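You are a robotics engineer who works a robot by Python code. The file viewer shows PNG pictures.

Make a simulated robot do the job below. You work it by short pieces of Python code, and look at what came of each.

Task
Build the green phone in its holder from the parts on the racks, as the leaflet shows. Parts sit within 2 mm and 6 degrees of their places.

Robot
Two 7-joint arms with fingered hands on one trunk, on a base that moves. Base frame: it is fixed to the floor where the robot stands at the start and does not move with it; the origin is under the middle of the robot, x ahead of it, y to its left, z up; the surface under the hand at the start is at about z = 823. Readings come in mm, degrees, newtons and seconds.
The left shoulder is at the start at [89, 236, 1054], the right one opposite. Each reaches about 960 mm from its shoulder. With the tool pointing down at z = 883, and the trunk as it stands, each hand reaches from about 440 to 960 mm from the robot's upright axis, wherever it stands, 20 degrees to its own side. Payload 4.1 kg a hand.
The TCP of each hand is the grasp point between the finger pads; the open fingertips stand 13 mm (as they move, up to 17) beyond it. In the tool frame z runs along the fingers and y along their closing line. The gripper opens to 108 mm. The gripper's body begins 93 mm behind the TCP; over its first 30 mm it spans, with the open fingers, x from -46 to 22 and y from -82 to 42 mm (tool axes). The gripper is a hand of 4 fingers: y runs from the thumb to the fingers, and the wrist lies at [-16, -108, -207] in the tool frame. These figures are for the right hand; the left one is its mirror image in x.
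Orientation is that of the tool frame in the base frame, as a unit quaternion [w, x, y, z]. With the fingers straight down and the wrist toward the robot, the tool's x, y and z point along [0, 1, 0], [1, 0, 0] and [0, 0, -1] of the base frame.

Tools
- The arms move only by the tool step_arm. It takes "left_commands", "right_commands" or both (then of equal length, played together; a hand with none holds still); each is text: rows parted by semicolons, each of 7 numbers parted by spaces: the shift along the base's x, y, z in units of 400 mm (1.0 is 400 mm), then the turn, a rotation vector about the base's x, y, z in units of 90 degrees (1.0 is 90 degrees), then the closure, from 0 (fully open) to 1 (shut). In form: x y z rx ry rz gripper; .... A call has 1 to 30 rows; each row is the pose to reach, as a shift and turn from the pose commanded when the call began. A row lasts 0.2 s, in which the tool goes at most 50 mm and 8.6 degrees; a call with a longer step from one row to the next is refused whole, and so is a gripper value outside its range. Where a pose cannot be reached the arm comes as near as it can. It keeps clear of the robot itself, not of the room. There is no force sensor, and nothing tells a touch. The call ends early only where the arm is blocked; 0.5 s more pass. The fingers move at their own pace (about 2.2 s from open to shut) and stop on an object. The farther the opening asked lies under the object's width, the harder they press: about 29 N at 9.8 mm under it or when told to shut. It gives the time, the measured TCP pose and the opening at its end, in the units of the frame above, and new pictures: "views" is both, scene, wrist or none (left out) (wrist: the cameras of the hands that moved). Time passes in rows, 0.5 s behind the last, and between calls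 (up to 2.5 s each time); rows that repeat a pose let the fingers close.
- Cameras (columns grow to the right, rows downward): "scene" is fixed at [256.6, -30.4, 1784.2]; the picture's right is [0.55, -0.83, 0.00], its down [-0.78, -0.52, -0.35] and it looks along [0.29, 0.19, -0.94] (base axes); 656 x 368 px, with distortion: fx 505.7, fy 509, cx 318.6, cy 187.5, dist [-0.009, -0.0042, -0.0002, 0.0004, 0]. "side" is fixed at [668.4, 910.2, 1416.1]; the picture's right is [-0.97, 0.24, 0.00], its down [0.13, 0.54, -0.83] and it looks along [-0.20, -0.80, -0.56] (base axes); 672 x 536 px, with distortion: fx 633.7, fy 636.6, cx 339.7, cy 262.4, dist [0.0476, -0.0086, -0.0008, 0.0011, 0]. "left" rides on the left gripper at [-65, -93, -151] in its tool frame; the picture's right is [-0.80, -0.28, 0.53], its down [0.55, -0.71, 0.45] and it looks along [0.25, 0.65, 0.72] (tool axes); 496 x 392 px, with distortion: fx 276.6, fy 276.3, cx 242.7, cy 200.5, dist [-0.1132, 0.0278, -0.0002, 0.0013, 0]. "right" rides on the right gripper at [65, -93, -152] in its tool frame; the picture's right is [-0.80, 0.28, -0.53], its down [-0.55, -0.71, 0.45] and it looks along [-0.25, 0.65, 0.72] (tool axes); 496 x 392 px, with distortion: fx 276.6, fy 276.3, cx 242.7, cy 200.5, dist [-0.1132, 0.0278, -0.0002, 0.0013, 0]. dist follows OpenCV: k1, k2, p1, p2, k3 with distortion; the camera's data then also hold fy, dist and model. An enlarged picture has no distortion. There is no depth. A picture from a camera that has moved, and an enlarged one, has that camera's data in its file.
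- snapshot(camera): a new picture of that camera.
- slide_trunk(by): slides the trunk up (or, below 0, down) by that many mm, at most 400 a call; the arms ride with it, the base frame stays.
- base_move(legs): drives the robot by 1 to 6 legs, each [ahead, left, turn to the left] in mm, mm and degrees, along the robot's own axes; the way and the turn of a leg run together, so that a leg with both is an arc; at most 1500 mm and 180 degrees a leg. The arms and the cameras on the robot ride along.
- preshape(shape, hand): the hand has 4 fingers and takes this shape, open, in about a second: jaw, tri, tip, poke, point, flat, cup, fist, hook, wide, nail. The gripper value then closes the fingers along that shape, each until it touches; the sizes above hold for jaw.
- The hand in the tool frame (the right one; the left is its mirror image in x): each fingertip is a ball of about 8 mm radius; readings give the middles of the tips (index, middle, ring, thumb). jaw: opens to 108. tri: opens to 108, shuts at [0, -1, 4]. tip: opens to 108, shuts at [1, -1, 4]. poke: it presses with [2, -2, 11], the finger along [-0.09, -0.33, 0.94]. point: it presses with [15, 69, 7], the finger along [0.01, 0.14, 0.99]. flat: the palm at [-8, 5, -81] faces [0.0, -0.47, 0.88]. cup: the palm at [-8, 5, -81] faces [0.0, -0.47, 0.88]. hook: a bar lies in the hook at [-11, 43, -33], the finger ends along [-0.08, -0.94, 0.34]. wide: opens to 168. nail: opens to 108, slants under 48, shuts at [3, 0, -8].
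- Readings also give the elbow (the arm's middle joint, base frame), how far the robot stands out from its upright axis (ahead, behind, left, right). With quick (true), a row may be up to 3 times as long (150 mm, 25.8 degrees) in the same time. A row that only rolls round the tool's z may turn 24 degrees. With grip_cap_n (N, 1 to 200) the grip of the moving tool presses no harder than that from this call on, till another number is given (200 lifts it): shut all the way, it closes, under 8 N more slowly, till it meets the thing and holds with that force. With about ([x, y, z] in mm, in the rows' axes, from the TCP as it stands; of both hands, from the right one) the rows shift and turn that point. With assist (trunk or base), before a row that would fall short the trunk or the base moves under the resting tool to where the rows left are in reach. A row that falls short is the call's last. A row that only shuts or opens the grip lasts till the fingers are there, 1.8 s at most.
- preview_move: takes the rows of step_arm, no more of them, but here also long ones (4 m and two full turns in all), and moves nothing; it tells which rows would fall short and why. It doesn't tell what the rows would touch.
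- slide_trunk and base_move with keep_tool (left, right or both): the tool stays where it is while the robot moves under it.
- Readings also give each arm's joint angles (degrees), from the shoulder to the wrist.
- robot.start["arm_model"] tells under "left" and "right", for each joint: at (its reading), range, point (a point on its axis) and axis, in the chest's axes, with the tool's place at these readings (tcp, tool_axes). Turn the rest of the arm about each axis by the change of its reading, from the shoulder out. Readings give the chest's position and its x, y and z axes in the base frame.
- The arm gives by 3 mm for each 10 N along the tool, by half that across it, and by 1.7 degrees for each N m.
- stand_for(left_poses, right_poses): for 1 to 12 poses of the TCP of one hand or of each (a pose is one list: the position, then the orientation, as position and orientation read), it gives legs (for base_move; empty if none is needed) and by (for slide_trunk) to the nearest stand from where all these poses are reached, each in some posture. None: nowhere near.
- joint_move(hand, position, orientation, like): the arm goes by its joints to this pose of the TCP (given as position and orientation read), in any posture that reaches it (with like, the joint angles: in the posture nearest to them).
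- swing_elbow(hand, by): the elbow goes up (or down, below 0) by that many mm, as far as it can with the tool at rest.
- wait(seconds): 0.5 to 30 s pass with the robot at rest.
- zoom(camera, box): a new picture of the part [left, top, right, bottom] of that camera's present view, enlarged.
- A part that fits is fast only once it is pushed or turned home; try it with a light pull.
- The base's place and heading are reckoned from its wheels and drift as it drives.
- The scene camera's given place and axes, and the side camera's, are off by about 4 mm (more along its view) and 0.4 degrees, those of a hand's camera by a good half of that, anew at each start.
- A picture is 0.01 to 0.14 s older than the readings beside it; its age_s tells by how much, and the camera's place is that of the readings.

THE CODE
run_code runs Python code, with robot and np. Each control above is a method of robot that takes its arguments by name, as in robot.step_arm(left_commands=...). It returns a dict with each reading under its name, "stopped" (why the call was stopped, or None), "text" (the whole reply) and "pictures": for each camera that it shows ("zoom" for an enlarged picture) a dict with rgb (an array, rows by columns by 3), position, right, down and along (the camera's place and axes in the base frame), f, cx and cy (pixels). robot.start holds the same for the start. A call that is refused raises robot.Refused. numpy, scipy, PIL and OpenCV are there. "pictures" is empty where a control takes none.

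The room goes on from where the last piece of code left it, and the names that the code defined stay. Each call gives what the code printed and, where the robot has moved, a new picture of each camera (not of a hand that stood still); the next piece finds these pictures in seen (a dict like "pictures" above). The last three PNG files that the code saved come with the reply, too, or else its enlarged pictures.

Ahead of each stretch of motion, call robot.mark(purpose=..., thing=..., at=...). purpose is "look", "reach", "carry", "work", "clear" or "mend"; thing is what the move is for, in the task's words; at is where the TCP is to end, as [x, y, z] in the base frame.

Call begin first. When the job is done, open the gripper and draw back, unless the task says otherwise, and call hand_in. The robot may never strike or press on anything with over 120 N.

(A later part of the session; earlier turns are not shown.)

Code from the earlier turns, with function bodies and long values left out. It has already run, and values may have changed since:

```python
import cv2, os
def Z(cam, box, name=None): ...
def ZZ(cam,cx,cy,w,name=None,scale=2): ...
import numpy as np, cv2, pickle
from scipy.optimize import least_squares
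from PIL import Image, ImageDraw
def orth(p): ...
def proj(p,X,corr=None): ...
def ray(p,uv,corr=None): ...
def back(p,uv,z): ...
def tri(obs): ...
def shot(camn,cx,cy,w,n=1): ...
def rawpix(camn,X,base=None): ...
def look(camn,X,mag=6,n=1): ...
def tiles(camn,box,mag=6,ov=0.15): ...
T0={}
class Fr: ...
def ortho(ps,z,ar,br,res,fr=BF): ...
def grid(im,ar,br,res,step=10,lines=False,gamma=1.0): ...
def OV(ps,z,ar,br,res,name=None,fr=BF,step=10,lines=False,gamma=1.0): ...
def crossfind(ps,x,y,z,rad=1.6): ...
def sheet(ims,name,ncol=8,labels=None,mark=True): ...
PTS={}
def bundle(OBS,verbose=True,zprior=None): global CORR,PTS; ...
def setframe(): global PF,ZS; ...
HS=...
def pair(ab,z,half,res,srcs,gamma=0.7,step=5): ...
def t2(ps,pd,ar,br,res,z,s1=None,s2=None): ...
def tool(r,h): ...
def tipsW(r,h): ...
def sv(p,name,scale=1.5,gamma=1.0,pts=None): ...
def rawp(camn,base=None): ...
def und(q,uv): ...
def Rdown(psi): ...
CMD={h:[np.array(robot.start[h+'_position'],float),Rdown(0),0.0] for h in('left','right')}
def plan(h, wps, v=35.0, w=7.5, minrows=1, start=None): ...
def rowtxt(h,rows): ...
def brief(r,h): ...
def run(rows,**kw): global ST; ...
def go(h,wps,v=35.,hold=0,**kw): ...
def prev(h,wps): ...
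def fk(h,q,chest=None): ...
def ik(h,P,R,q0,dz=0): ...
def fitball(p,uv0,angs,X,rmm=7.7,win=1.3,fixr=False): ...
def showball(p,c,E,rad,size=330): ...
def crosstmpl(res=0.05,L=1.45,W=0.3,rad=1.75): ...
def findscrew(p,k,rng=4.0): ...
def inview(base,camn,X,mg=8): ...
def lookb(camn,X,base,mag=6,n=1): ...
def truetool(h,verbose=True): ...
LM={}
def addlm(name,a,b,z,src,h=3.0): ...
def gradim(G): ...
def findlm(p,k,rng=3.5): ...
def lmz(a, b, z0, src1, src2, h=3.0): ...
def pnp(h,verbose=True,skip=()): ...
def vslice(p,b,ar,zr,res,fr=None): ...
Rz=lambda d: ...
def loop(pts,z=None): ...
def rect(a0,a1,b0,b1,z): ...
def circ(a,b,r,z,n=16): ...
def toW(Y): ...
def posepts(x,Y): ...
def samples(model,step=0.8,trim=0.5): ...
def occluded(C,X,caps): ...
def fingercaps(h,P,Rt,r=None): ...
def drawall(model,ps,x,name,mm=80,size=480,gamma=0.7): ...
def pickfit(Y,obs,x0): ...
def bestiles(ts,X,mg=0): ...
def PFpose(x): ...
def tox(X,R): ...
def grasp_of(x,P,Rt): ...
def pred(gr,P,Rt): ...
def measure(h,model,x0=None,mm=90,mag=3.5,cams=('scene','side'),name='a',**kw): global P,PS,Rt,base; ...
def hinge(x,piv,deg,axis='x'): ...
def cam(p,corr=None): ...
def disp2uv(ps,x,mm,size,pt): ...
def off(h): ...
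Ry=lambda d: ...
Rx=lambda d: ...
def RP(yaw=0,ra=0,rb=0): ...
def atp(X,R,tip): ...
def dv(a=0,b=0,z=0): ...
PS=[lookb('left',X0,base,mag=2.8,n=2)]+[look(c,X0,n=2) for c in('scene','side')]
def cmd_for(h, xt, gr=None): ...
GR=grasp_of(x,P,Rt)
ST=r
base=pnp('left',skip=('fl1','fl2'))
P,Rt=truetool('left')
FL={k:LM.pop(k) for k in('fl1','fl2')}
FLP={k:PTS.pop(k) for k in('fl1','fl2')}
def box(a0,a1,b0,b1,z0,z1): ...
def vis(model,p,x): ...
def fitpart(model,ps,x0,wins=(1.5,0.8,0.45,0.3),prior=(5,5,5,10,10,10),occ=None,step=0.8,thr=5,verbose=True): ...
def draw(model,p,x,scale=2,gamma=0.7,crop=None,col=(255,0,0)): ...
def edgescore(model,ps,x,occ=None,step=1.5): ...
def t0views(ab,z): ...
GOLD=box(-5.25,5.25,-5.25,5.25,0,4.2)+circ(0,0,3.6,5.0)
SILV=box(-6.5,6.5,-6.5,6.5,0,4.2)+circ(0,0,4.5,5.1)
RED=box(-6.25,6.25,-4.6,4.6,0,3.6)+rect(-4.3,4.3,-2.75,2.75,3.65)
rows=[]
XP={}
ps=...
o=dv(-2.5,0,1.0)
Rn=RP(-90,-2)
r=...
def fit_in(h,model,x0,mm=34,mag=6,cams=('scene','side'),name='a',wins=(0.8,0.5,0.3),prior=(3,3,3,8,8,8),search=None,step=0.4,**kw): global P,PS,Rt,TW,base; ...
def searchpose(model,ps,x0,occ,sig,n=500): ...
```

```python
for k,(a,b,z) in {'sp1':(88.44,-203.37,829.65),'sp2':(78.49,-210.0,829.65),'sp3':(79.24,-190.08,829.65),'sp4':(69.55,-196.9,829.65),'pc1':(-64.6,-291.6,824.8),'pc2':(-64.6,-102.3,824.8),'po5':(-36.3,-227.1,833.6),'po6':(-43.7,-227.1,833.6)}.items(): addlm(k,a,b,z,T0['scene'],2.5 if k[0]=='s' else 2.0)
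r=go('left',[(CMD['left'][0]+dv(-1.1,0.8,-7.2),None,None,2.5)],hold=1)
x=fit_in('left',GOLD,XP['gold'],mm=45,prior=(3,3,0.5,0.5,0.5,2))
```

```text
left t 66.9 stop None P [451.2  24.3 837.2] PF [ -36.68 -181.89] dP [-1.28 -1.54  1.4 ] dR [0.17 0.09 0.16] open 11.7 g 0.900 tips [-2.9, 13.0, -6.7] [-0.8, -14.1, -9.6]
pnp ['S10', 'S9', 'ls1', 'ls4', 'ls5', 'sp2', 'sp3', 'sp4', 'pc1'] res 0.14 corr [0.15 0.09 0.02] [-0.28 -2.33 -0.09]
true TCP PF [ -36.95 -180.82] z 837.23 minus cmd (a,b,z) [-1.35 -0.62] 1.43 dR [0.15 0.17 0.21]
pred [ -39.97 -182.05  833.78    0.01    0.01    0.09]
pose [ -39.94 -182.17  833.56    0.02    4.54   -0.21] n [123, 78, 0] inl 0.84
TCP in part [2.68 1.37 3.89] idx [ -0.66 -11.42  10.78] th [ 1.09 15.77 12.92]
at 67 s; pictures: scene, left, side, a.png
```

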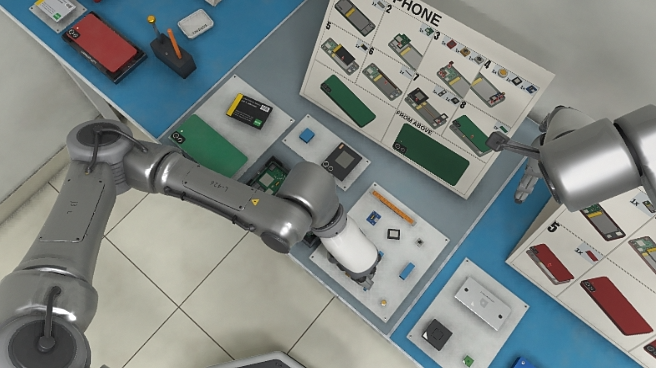

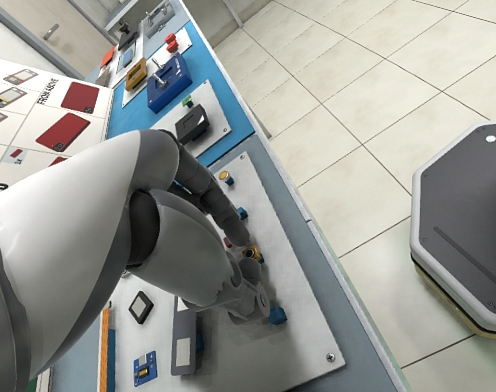

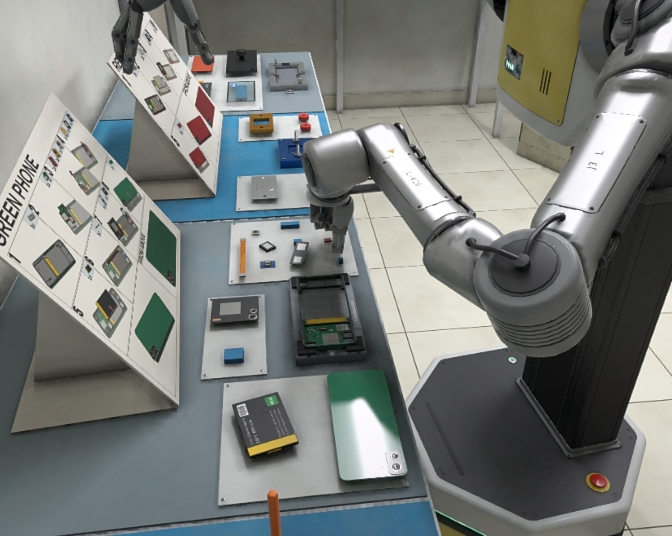

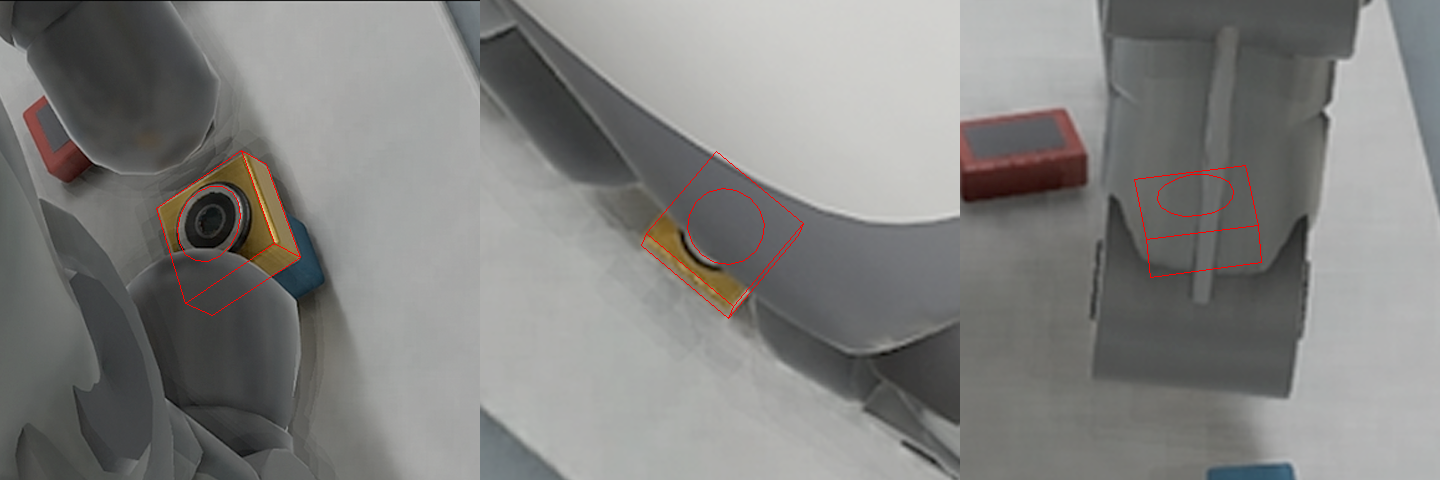

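```python
def fitpart(model,ps,x0,wins=(1.5,0.8,0.45,0.3),prior=(5,5,5,10,10,10),occ=None,step=0.8,thr=5,verbose=True):
    x=np.array(x0,float); x0=x.copy(); ims=[cv2.GaussianBlur(p['rgb'].astype(np.float32)**0.7*5.3,(0,0),0.7) for p in ps]
    for win in wins:
        data=[]
        for p,im in zip(ps,ims):
            S,D=samples(vis(model,p,x),step)
            X=posepts(x,S); uv=proj(p,X); t=proj(p,posepts(x,S+0.1*D))-uv; n=np.stack([-t[:,1],t[:,0]],1); n/=np.linalg.norm(n,axis=1)[:,None]
            R,C=cam(p); s=p['f']/((X.mean(0)-C)@R[2]); ts=np.arange(-win*s-1,win*s+1.01,0.25)
            pts=(uv[:,None,:]+ts[None,:,None]*n[:,None,:]).astype(np.float32); tt=np.stack([n[:,1],-n[:,0]],1)[:,None,:].astype(np.float32)
            pr=sum(cv2.remap(im,pts[...,0]+k*tt[...,0],pts[...,1]+k*tt[...,1],cv2.INTER_LINEAR) for k in(-1,0,1))/3
            gr=np.linalg.norm(pr[:,8:]-pr[:,:-8],axis=2); tm=ts[4:-4]; j=(gr*np.exp(-0.5*(tm/(win*s*1.2))**2)).argmax(1)
            H,W=im.shape[:2]; ok=(gr[np.arange(len(j)),j]>thr)&(j>0)&(j<len(tm)-1)&(uv[:,0]>6)&(uv[:,0]<W-6)&(uv[:,1]>6)&(uv[:,1]<H-6)
            if occ is not None: ok&=~occluded(C,X,occ)
            if 'mask' in p: ok&=cv2.remap(p['mask'],uv[None,:,0].astype(np.float32),uv[None,:,1].astype(np.float32),cv2.INTER_NEAREST)[0]>0
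            data.append((p,ok,uv+tm[j][:,None]*n,n,s,S))
        k=max(1,win*2.5)
        def raw(x): return np.concatenate([(((proj(p,posepts(x,S[ok]))-e[ok])*n[ok]).sum(1)/s/0.08) for p,ok,e,n,s,S in data])
        def f(x):
            r=raw(x); return np.r_[np.sign(r)*k*np.sqrt(np.log1p((r/k)**2)+1e-18),(x-x0)/np.array(prior)*3]
        x=least_squares(f,x).x
    if verbose: print('pose',x,'n',[int(d[1].sum()) for d in data],'inl %.2f'%(np.abs(raw(x))<1.5).mean())
    return x
_fc=fingercaps
def fingercaps(h,P,Rt,r=None):
    caps=_fc(h,P,Rt,r); sx=1 if h=='left' else -1
    for c,rad in(((-4,20,-85),20),((-2,0,-100),24),((0,-25,-115),27),((5,-50,-140),32),((14,10,-90),22),((30,15,-85),18),((-9,35,-70),12),((-8,42,-50),10),((27,20,-35),10),((10,20,-30),10),((27,0,-45),9),((10,0,-40),9),((27,35,-35),11),((10,35,-30),11)):
        caps.append((P+Rt@(np.array(c)*[sx,1,1]),rad))
    return caps
r=go('left',[(CMD['left'][0]+dv(-0.3,-0.1,-1.5),None,None),(None,None,None),(None,None,1.0)],hold=1,grip_cap_n=5)
x=fit_in('left',GOLD,XP['gold'],mm=40,prior=(3,3,1,4,4,6),search=(1.5,1.5,0.3,2,2,6)); GR=grasp_of(x,P,Rt)
robot.mark(purpose='carry',thing='gold camera',at=[float(v) for v in PF.w(-23.5,58.8,843)])
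r=go('left',[(CMD['left'][0]+dv(0,0,16),None,None,8)],hold=0)
x=fit_in('left',GOLD,None,mm=40,name='b',search=(1,1,1.5,8,8,6))
```

```text
left t 69.2 stop None P [452.3  23.3 835.9] PF [ -35.46 -182.75] dP [ 0.13 -2.48  1.6 ] dR [0.05 0.1  0.16] open 5.0 g 1.000 tips [-3.0, 9.2, -8.6] [-2.4, -10.8, -8.8]
pnp ['S10', 'S9', 'ls1', 'ls4', 'ls5', 'ls6', 'sp1', 'sp2', 'sp3', 'sp4', 'pc1'] res 0.17 corr [ 0.06  0.02 -0.01] [ 0.14 -1.46  0.85]
true TCP PF [ -37.46 -181.07] z 835.77 minus cmd (a,b,z) [-1.56 -0.77] 1.47 dR [0.13 0.15 0.23]
pred [ -39.97 -182.05  833.78    0.01    0.01    0.09]
search [ -42.46 -180.98  833.67    1.67   -1.82   -1.51]
pose [ -42.12 -181.47  833.77   -1.63   -5.76   -3.45] n [68, 63, 0] inl 0.71
TCP in part [4.81 0.64 1.54] idx [ 3.32 -8.7  10.38] th [ 2.59 11.29 10.56]
left t 69.9 stop None P [450.2  25.  851.9] PF [ -37.76 -181.33] dP [-1.97 -0.78  1.6 ] dR [0.05 0.1  0.16] open 4.5 g 1.000 tips [-2.2, 9.0, -6.9] [-2.4, -10.8, -8.8]
pnp ['S10', 'S9', 'ls1', 'ls4', 'ls5', 'ls6', 'sp1', 'sp2', 'sp3', 'sp4', 'pc1'] res 0.14 corr [0.01 0.11 0.03] [ 0.21 -2.5   1.4 ]
true TCP PF [ -37.84 -181.15] z 849.93 minus cmd (a,b,z) [-1.94 -0.85] -0.37 dR [0.12 0.08 0.24]
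pred [ -42.5  -181.55  847.93   -1.63   -5.84   -3.43]
search [ -42.96 -180.84  850.02    7.12   -5.75   -4.37]
pose [ -42.67 -179.77  850.59   15.49   -7.73   -4.07] n [59, 40, 0] inl 0.71
TCP in part [ 4.79 -1.35 -0.99] idx [ 4.25 -7.97  8.46] th [ 2.74 11.48  4.59]
at 70 s; pictures: scene, left, side, a.png, b.png
```

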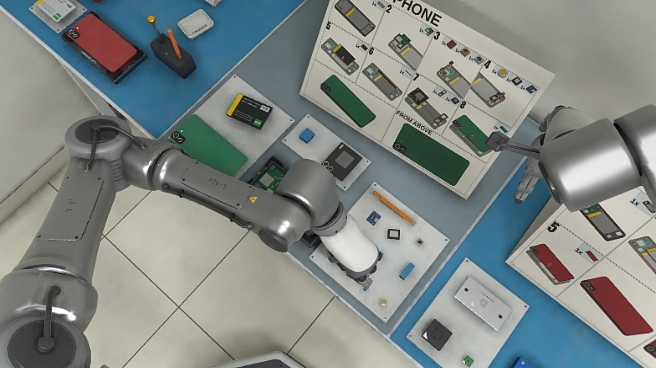

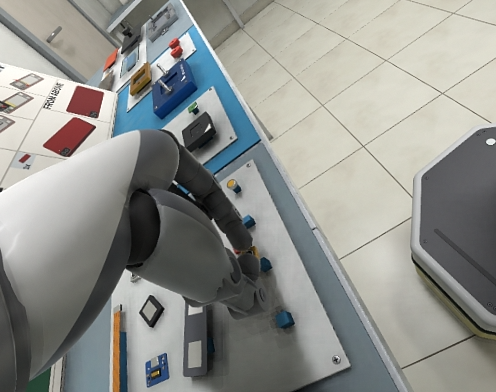

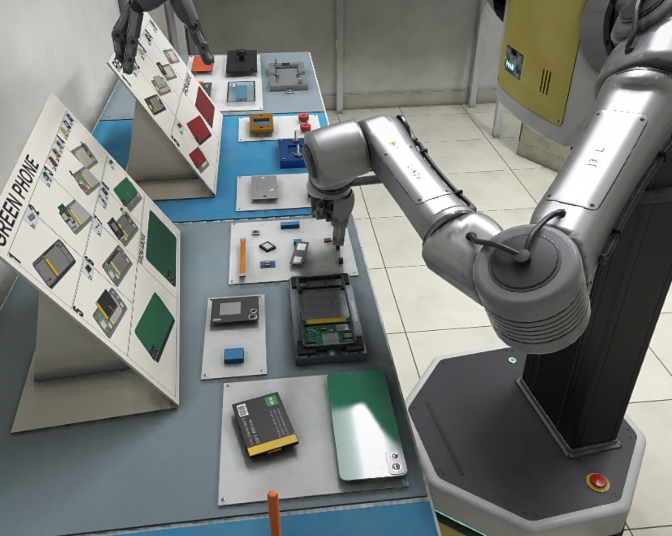

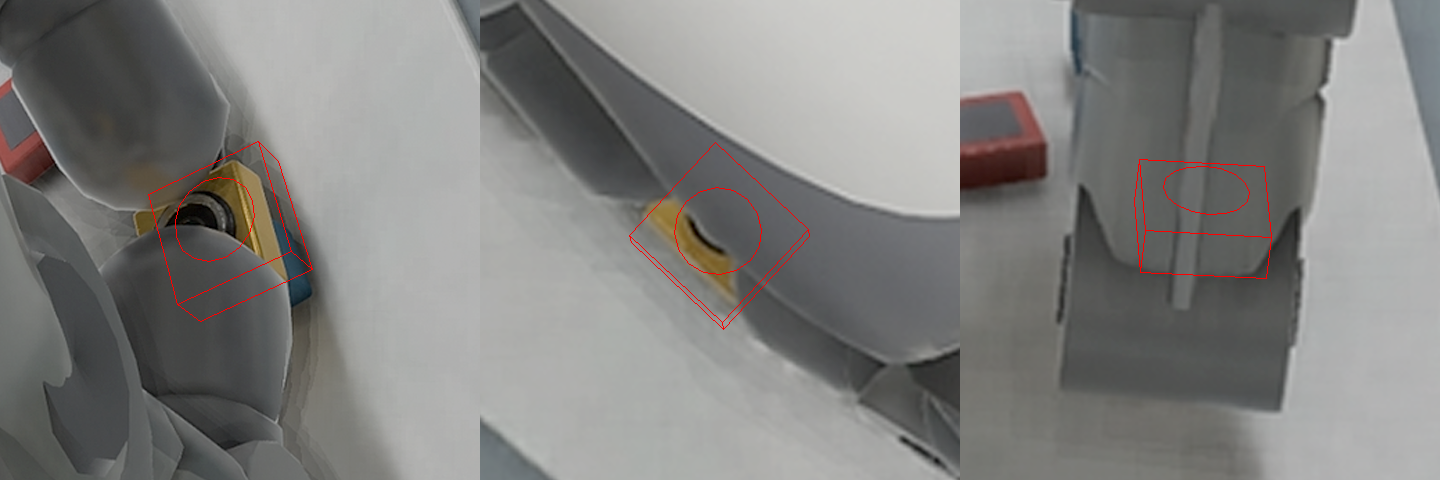

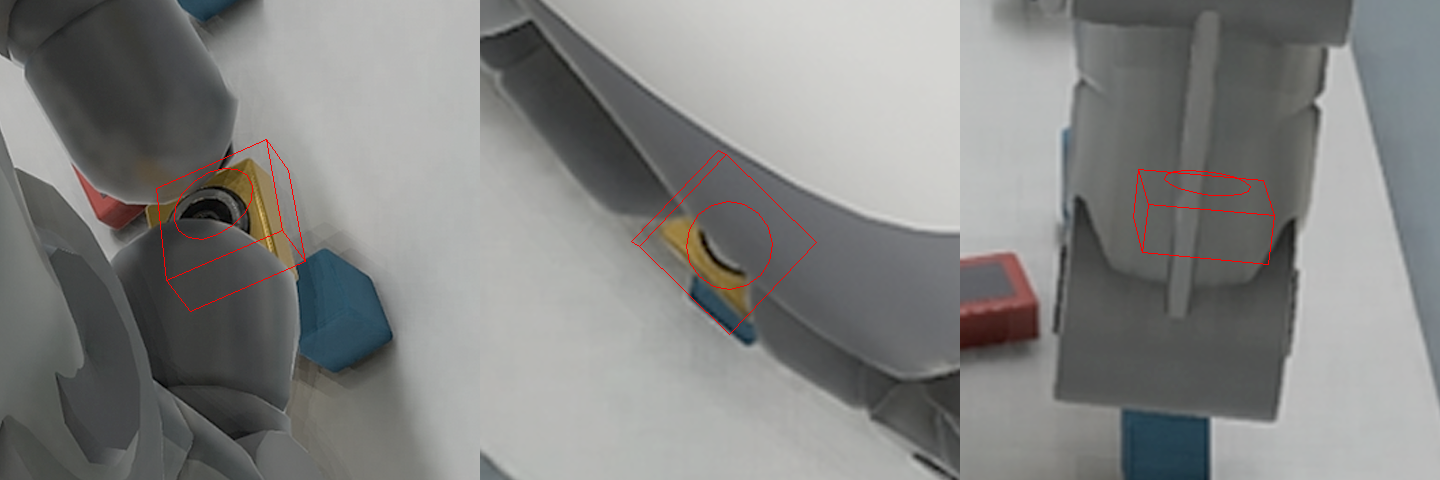

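```python
VW=None
def view(ps,X,mm=24,size=700,name='a',gamma=0.65,model=None,x=None,ticks=True):
    global VW
    out=[];VW=[]
    for p in ps:
        R,C=cam(p); s=p['f']/((X-C)@R[2]); k=size/mm/s; c=proj(p,X); o=c*k-size/2
        a=cv2.warpAffine(p['rgb'],np.array([[k,0,-o[0]],[0,k,-o[1]]]),(size,size),flags=cv2.INTER_CUBIC)
        im=Image.fromarray((255*(a/255.)**gamma).astype(np.uint8)); d=ImageDraw.Draw(im)
        if model is not None:
            for A,B in vis(model,p,x): d.line(list((proj(p,posepts(x,np.array([A,B])))*k-o).ravel()),fill=(255,0,0))
        out.append(np.array(im)); VW.append((p,k,o,size))
    Image.fromarray(np.hstack(out)).save(name+'.png')
def vp(pt):
    i=int(pt[0]//VW[0][3]); p,k,o,size=VW[i]; return p,(np.array([pt[0]-i*size,pt[1]])+o)/k
view(PS[:2],P+dv(-2.5,-1,0))
```

```text
at 70 s; pictures: a.png
```

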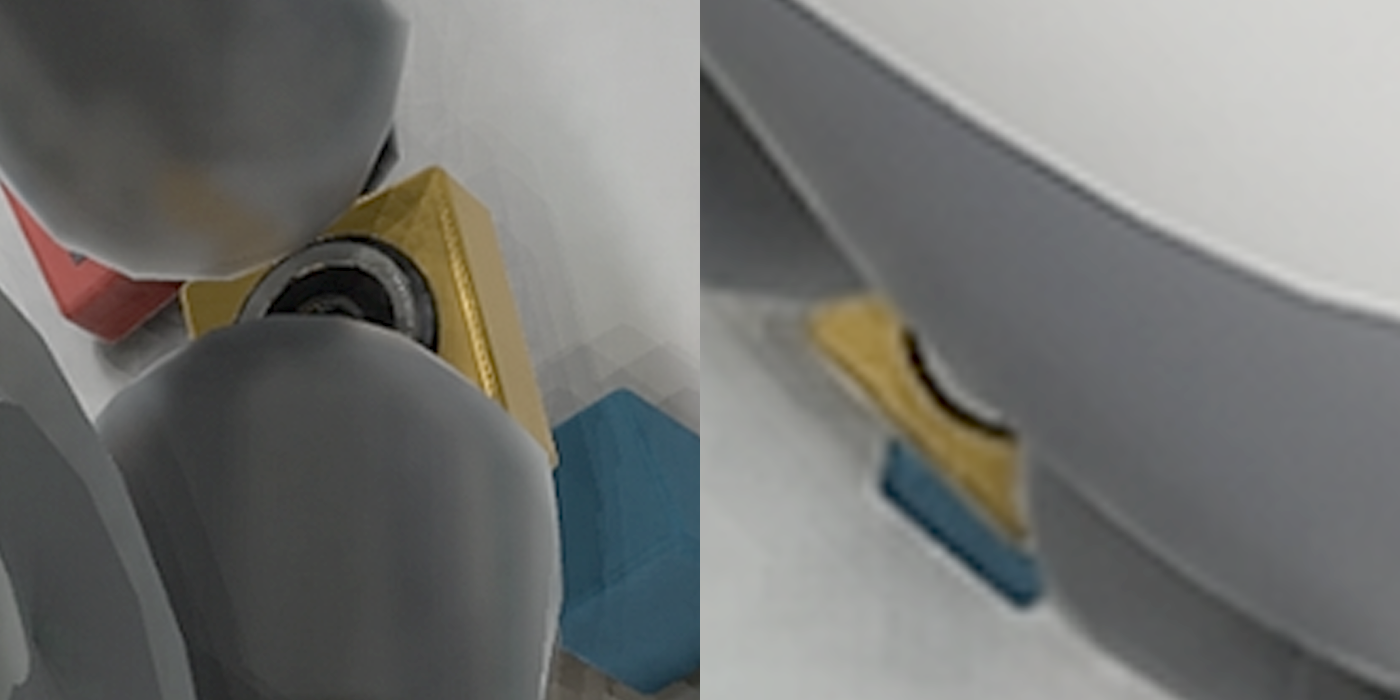

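```python
def pick(pk,x0,model,ps=None,mm=24,refine=True,name='a',prior=(0.5,0.5,0.5,3,3,3)):
    obs=[vp(b) for a,b in pk]; Y=[a for a,b in pk]; x0=np.array(x0,float)
    def f(x): return np.r_[np.concatenate([(proj(p,posepts(x,np.array(y,float)))-uv)*np.linalg.norm(posepts(x,np.zeros(3))-p['position'])/p['f'] for y,(p,uv) in zip(Y,obs)]),(x-x0)*[.01,.01,.01,.003,.003,.003]]
    s=least_squares(f,x0); x=s.x; print('picked',x,'res',np.abs(s.fun[:-6]).max().round(2))
    ps=[v[0] for v in VW]
    if refine: x=fitpart(model,ps,x,wins=(0.35,0.25),prior=prior,step=0.4,occ=fingercaps(HAND,P,Rt))
    view(ps,PFpose(x)[0]+[0,0,2],mm=mm,size=VW[0][3],name=name,model=model,x=x); return x
HAND='left'
GOLD=box(-5.2,5.2,-5.2,5.2,0,4.1)+circ(0,0,3.55,5.05)
x=pick([((-5.1,-5.1,4.1),(437,165)),((-5.1,-5.1,0),(489,208)),((-5.1,5.1,0),(557,463)),((5.1,-5.1,4.1),(180,287)),((-5.1,5.1,4.1),(805,325)),((-5.1,-5.1,4.1),(1030,548))],[-40,-182,848,0,0,0],GOLD)
X_,R_=PFpose(x); print('TCP in part',(P-X_)@R_,'idx',(TW[0]-X_)@R_,'th',(TW[3]-X_)@R_, 'part rel TCP',(X_-P)@Rz(PF.ang))
```

```text
picked [ -40.5  -180.97  847.89    1.64   -4.14   -4.12] res 0.27
pose [ -40.42 -180.8   848.09    1.59   -6.24   -4.5 ] n [53, 23] inl 0.87
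TCP in part [ 2.78 -0.1   1.55] idx [ 2.12 -8.81  9.11] th [ 0.42 10.99  9.99] part rel TCP [-2.58  0.34 -1.84]
at 70 s; pictures: a.png
```

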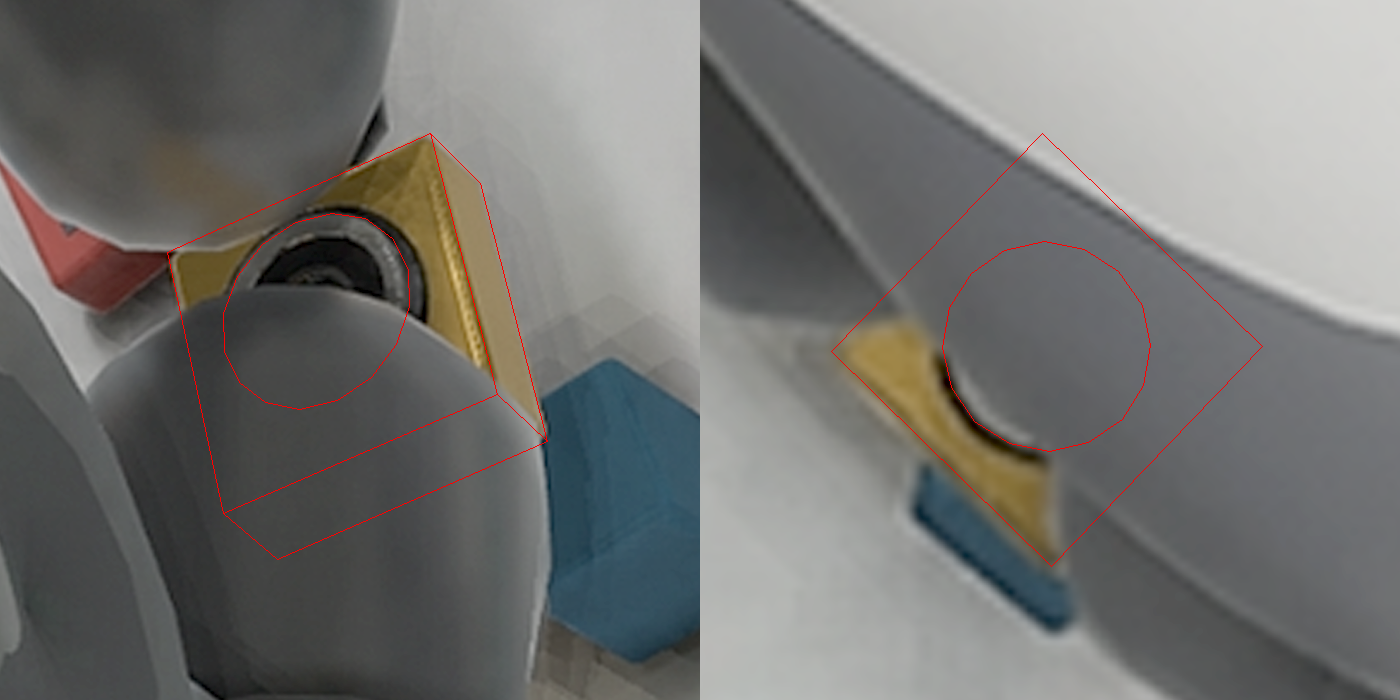

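```python
GR=grasp_of(x,P,Rt)
TG=np.array([-26.6,57.8])
Pn,Rn=cmd_for('left',[*TG,846,0,0,0]); Pn=Pn+dv(-0.3,0,-1.2); P0=CMD['left'][0]
r=go('left',[(P0+dv(1,15,16),None,None,14),(Pn+dv(-2,-30,20),Rn,None,32),(Pn+dv(0,-6,10),None,None,14),(Pn,None,None,6)],hold=1)
def held(h,model,mm=26,cams=('scene',),name='a',fit=True,x0=None,size=700,prior=(1,1,1,2,2,2),wins=(0.6,0.4,0.25),mag=6,**kw):
    global P,Rt,PS,base,TW
    base=pnp(h,**kw);P,Rt=truetool(h); x=pred(GR,P,Rt) if x0 is None else np.array(x0,float); X=PFpose(x)[0]; print('pred',x)
    PS=[lookb(h,X,base,mag=mag,n=3)]+[look(c,X,n=4) for c in cams]
    if fit: x=fitpart(model,PS,x,wins=wins,prior=prior,step=0.4,occ=fingercaps(h,P,Rt))
    view(PS,X+[0,0,2],mm=mm,size=size,name=name,model=model,x=x)
    TW=P+np.array(ST[h+'_fingertips'])@Rt.T; print('tips',PF.l(TW[0]),'%.1f'%TW[0,2],PF.l(TW[3]),'%.1f'%TW[3,2])
    return x
x=held('left',GOLD)
```

```text
left t 73.4 stop None P [495.  261.1 846.5] PF [-23.21  58.55] dP [-1.02  0.13 -0.22] dR [-0.04  0.12 -0.01] open 2.2 g 1.000 tips [-3.1, 10.3, -5.3] [-2.1, -10.5, -8.9]
pnp ['S10', 'S4', 'S8', 'S9', 'tx1', 'tx2', 'tx3', 'ls1', 'ls2', 'ls3', 'ls5', 'ls6', 'H1', 'po4', 'po5'] res 0.09 corr [0.08 0.06 0.03] [ 0.62 -2.1   1.56]
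true TCP PF [-24.61  59.21] z 845.57 minus cmd (a,b,z) [-2.44  0.66] -1.14 dR [-0.03  0.05 -0.02]
pred [-27.39  59.32 844.02  -0.16  -0.06  -0.25]
pose [-27.47  59.47 843.76  -0.6   -2.21   1.07] n [72, 56] inl 0.77
tips [-26.28  49.06] 851.7 [-26.6   70.07] 854.1
at 73 s; pictures: scene, left, side, a.png
```

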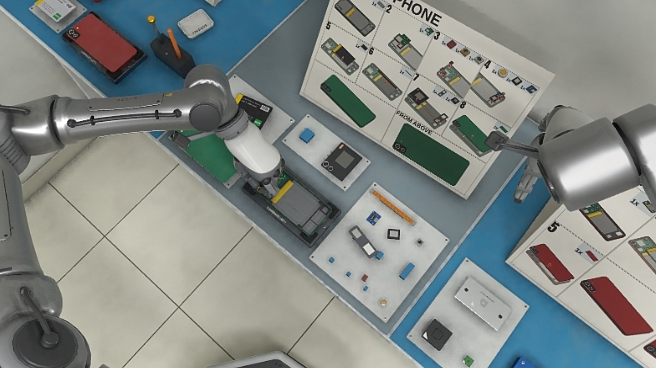

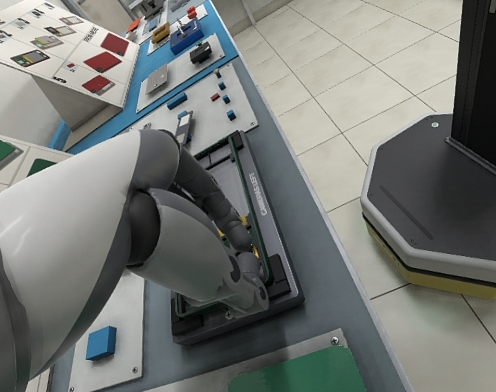

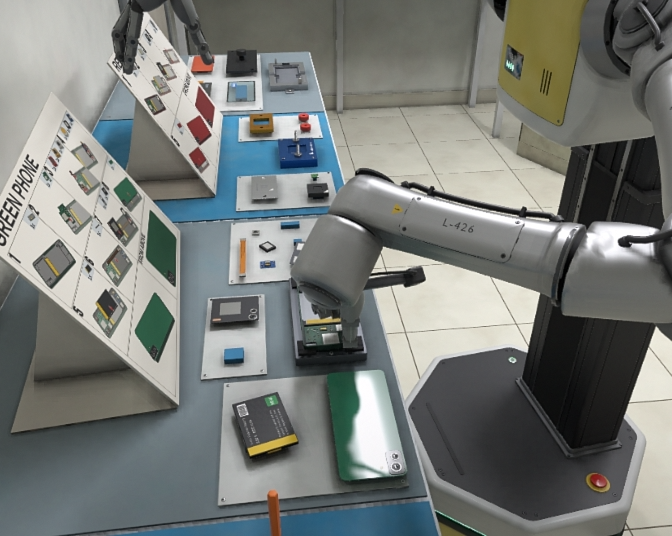

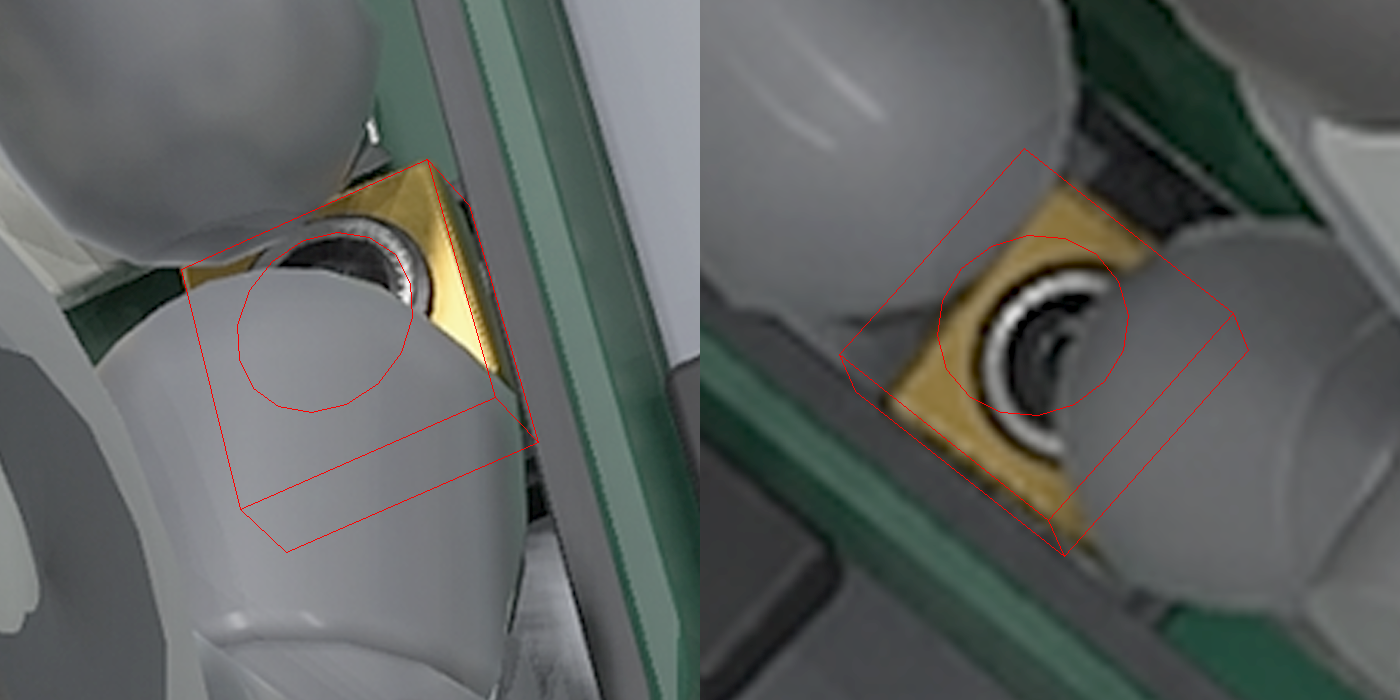

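```python
x=pick([((-5.1,-5.1,4.1),(430,162)),((-5.1,5.1,4.1),(499,372)),((5.1,-5.1,4.1),(183,272)),((-5.1,5.1,4.1),(885,400)),((5.1,5.1,4.1),(1063,180)),((0,0,5.05),(1074,362))],x,GOLD,mm=26)
X_,R_=PFpose(x); print('TCP in part',(P-X_)@R_,'idx',(TW[0]-X_)@R_,'th',(TW[3]-X_)@R_, 'part rel TCP',(X_-P)@Rz(PF.ang))
for k in FL:
    LM[k]=FL[k]; p=lookb('left',FLP[k],base,mag=6); uv,sc=findlm(p,k); LM.pop(k)
    if uv is not None: print(k,sc,PF.l(back(p,uv,FL[k]['z']))-FL[k]['ab'])
```

```text
picked [-26.76  58.31 841.96   4.65  -6.61   3.76] res 0.25
pose [-26.62  58.13 841.96   4.7   -7.52   3.37] n [61, 74] inl 0.78
TCP in part [2.52 1.24 3.22] idx [ 1.09 -8.24 10.43] th [ 2.3  12.85 10.9 ] part rel TCP [-2.01 -1.09 -3.61]
fl2 0.40261698 [-1.11  0.41]
at 73 s; pictures: a.png
```

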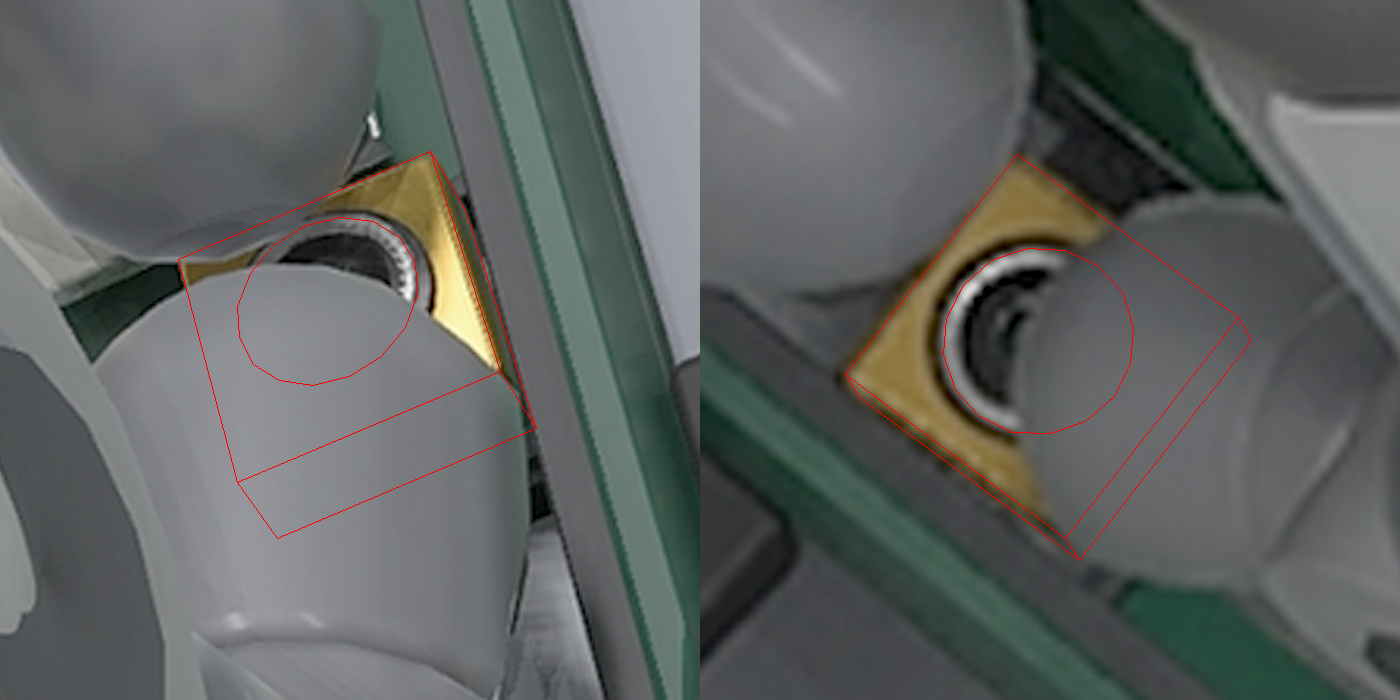

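```python
GR=grasp_of(x,P,Rt)
Pn,Rn=cmd_for('left',[-26.5,57.8,839.3,3.5,-5.5,0.3])
r=go('left',[(Pn+dv(0,0,1.6),Rn,None),(Pn,None,None,0.9)],hold=0)
x=held('left',GOLD,prior=(1,1,1,4,4,4))
```

```text
left t 74.3 stop None P [495.5 259.9 845.3] PF [-22.56  57.42] dP [-0.78 -0.67  1.34] dR [0.02 0.02 0.09] open 2.2 g 1.000 tips [-3.4, 9.5, -7.0] [-2.0, -11.0, -9.0]
pnp ['S10', 'S2', 'S4', 'S9', 'tx1', 'tx2', 'tx3', 'ls1', 'ls2', 'ls3', 'ls6', 'H1', 'po4', 'po5'] res 0.23 corr [0.14 0.12 0.06] [ 0.94 -2.48  1.76]
true TCP PF [-23.6   57.92] z 844.29 minus cmd (a,b,z) [-1.73 -0.27] 0.33 dR [ 0.07 -0.04  0.1 ]
pred [-25.78  56.87 840.77   3.61  -5.57   0.4 ]
pose [-25.94  57.   841.     2.61  -1.37   0.72] n [64, 62] inl 0.98
tips [-25.67  48.91] 852.4 [-24.62  69.53] 852.7
at 74 s; pictures: scene, left, side, a.png
```

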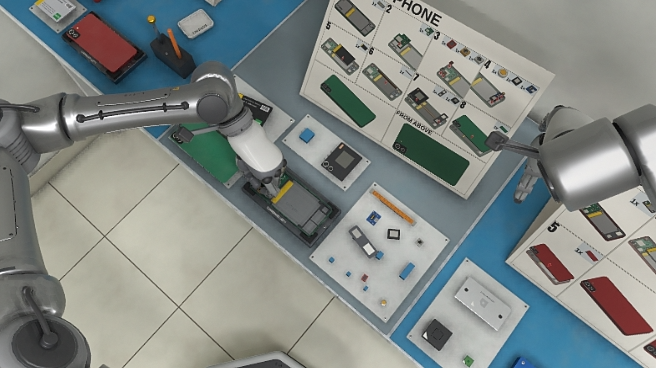

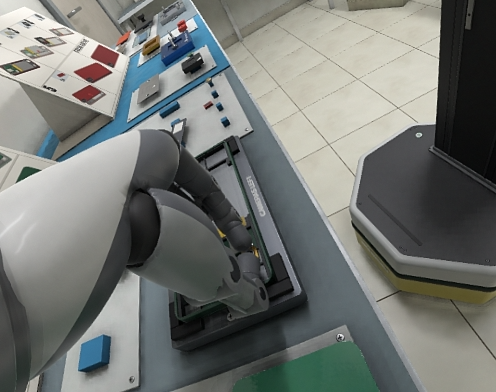

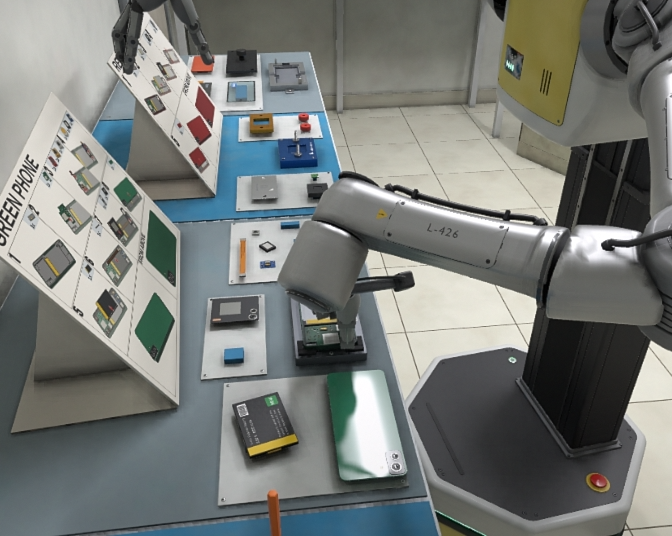

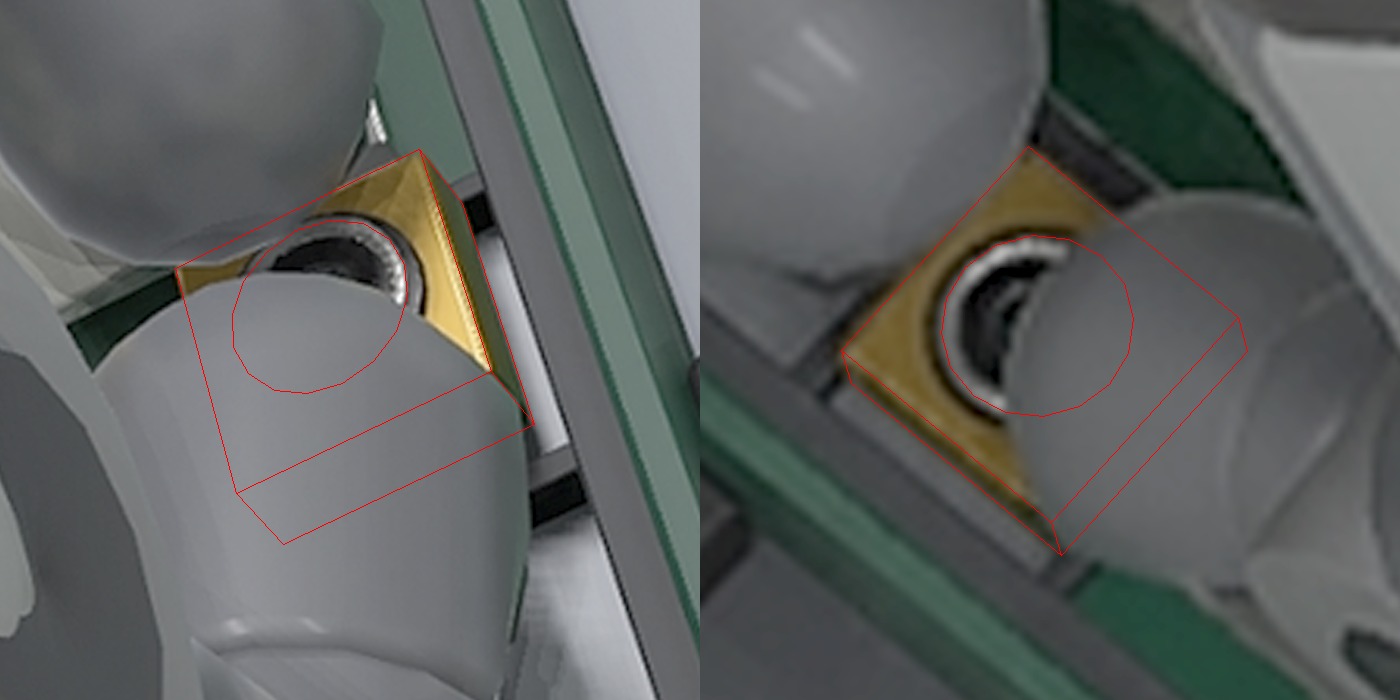

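```python
def seg(a0,b0,a1,b1,z): return (np.array([a0,b0,z],float),np.array([a1,b1,z],float))
def refine_edges(specs,ps,zfree=True):
    out=[]
    for kind,v,lo,hi,z in specs:
        m=[seg(v,lo,v,hi,z)] if kind=='a' else [seg(lo,v,hi,v,z)]
        pr=(1,1e-3,0.02,1e-3,1e-3,1e-3) if kind=='a' else (1e-3,1,0.02,1e-3,1e-3,1e-3)
        est=[]
        for grp in ps:
            x=fitpart(m,grp,[0,0,838.4,0,0,0],wins=(0.45,0.3),prior=pr,step=0.7,verbose=False); est.append(v+x[0 if kind=='a' else 1])
        print(kind,v,z,np.array(est)); out.append(est)
    return out
specs=[('a',36.3,-60,70,7.1),('a',34.6,-60,70,7.1),('a',-34.8,-60,70,7.1),('a',-36.5,-60,70,7.1),('b',80.7,-25,25,7.1),('b',79.0,-25,25,7.1),('b',-81,-25,25,7.1),('b',-79.2,-25,25,7.1),
('a',32.4,24,76,5.3),('a',-32.4,35,76,5.3),('a',32.4,-76,-58,5.3),('a',-32.4,-76,-58,5.3),('b',78.1,-30,30,5.3),('b',-78.2,-30,30,5.3),
('b',32.0,-30,30,3.2),('b',29.3,-28,28,3.2),('b',-55.6,-28,28,3.2),('b',-57.6,-30,18,3.2),('a',29.4,23,29,3.2),('a',-29.4,23,29,3.2),('a',29.4,-55,-48,3.2),('a',-29.4,-55,-48,3.2),
('a',-17.75,52,76,2.2),('a',-18.85,65,77,2.2),('a',-21.25,52.5,62.5,2.2),('b',50.75,-31,-19,2.2),('b',51.85,-31,-22,2.2),('b',63.05,-31,-22,2.2),('b',64.4,-31,-19,2.2),
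('a',18.0,68,77,2.2),('a',19.15,69,77,2.2),('b',67.1,19,32,2.2),('b',68.2,20,32,2.2),
('a',-8.2,-77,-59,2.2),('a',-7.1,-77,-59,2.2),('a',18.8,-77,-59,2.2),('a',21.1,-73,-63,2.2),('b',-62.7,22,31,2.2),('b',-73.3,22,31,2.2),('b',17.35,-27,27,0.15),('a',27.8,18,27,0.15),('a',-27.8,18,27,0.15)]
E0=refine_edges(specs,[HS['scene'],T0['left'],HS['side']])
```

```text
a 36.3 7.1 [36.25 36.23 36.44]
a 34.6 7.1 [34.7  34.78 34.84]
a -34.8 7.1 [-34.81 -34.95 -34.9 ]
a -36.5 7.1 [-36.56 -36.49 -36.47]
b 80.7 7.1 [80.7  81.02 80.95]
b 79.0 7.1 [78.66 78.92 78.93]
b -81 7.1 [-81.02 -81.   -80.74]
b -79.2 7.1 [-79.1  -79.2  -78.72]
a 32.4 5.3 [32.48 32.5  32.5 ]
a -32.4 5.3 [-32.42 -32.6  -32.63]
a 32.4 5.3 [32.48 32.4  32.13]
a -32.4 5.3 [-32.46 -32.4  -32.61]
b 78.1 5.3 [77.81 77.76 78.83]
b -78.2 5.3 [-77.94 -78.2  -78.2 ]
b 32.0 3.2 [31.98 31.92 31.75]
b 29.3 3.2 [29.25 29.45 29.2 ]
b -55.6 3.2 [-55.24 -55.6  -55.59]
b -57.6 3.2 [-58.09 -57.6  -57.67]
a 29.4 3.2 [29.31 29.42 29.31]
a -29.4 3.2 [-29.13 -29.13 -28.94]
a 29.4 3.2 [29.31 29.4  29.3 ]
a -29.4 3.2 [-29.31 -29.4  -29.41]
a -17.75 2.2 [-17.58 -17.5  -17.32]
a -18.85 2.2 [-19.27 -18.77 -18.77]
a -21.25 2.2 [-21.09 -21.27 -21.27]
b 50.75 2.2 [50.63 50.74 50.52]
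b 51.85 2.2 [51.79 52.09 51.51]
b 63.05 2.2 [63.   63.05 62.91]
b 64.4 2.2 [64.36 64.7  64.15]
a 18.0 2.2 [17.51 17.89 18.12]
a 19.15 2.2 [19.32 19.33 19.45]
b 67.1 2.2 [67.02 67.   66.93]
b 68.2 2.2 [68.16 68.43 67.9 ]
a -8.2 2.2 [-8.61 -8.2  -8.1 ]
a -7.1 2.2 [-6.93 -7.1  -6.65]
a 18.8 2.2 [18.36 18.8  18.89]
a 21.1 2.2 [21.26 21.1  21.45]
b -62.7 2.2 [-62.98 -62.7  -62.12]
b -73.3 2.2 [-73.11 -73.3  -72.83]
b 17.35 0.15 [16.94 17.23 17.17]
a 27.8 0.15 [27.85 27.97 28.05]
a -27.8 0.15 [-28.04 -27.95 -27.96]
at 74 s; pictures: none, as the robot has not moved
```

```python
RIM=[seg(36.27,-62,36.27,70,7.1),seg(34.75,-70,34.75,72,7.1),seg(-34.88,-70,-34.88,72,7.1),seg(-36.5,-62,-36.5,62,7.1),seg(-25,80.85,25,80.85,7.1),seg(-28,78.95,28,78.95,7.1),seg(-25,-81.0,25,-81.0,7.1),seg(-28,-79.15,28,-79.15,7.1)]
YEL=[seg(-27,17.15,27,17.15,0.15),seg(27.9,18,27.9,27,0.15),seg(-28,18,-28,27,0.15)]
XF=np.array([0.26,0.39,838.4,0,0,0])
def frame(h=None,bs=(60,0,-60),extra=YEL,name=None,pts=None):
    global XF
    ps=[look('scene',PF.w(a,b,843),n=2) for a,b in[(0,b) for b in bs]]
    if h: ps+=[lookb(h,PF.w(a,b,843),base,mag=4) for a,b in(pts or[(-25,60),(-25,20),(-20,-30)]) if inview(base,h,PF.w(a,b,843))]
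    occ=fingercaps(h,P,Rt) if h else None
    x=fitpart(RIM+list(extra),ps,[0,0,838.4,0,0,0],wins=(1.0,0.6,0.35),prior=(2,2,0.01,0.01,0.01,2),occ=occ,thr=12)
    XF=x
    if name: drawall(RIM+list(extra),ps[:1]+ps[len(bs):len(bs)+1],x,name,180,700)
    return x
def inF(a,b): return (Rz(XF[5])@[a,b,0])[:2]+XF[:2]
frame('left',name='b'); print('gold pocket',inF(-26.85,57.42))
view(PS,PF.w(-26,57.5,842),mm=34,model=RIM+[seg(-32.5,35,-32.5,76,5.3)]+rect(-32.5,-21.25,51.8,63.03,2.2),x=XF)
```

```text
pose [ -0.16   0.16 838.4   -0.     0.     0.27] n [498, 774, 630, 131, 237, 315] inl 0.70
gold pocket [-27.28  57.45]
at 74 s; pictures: b.png, a.png
```

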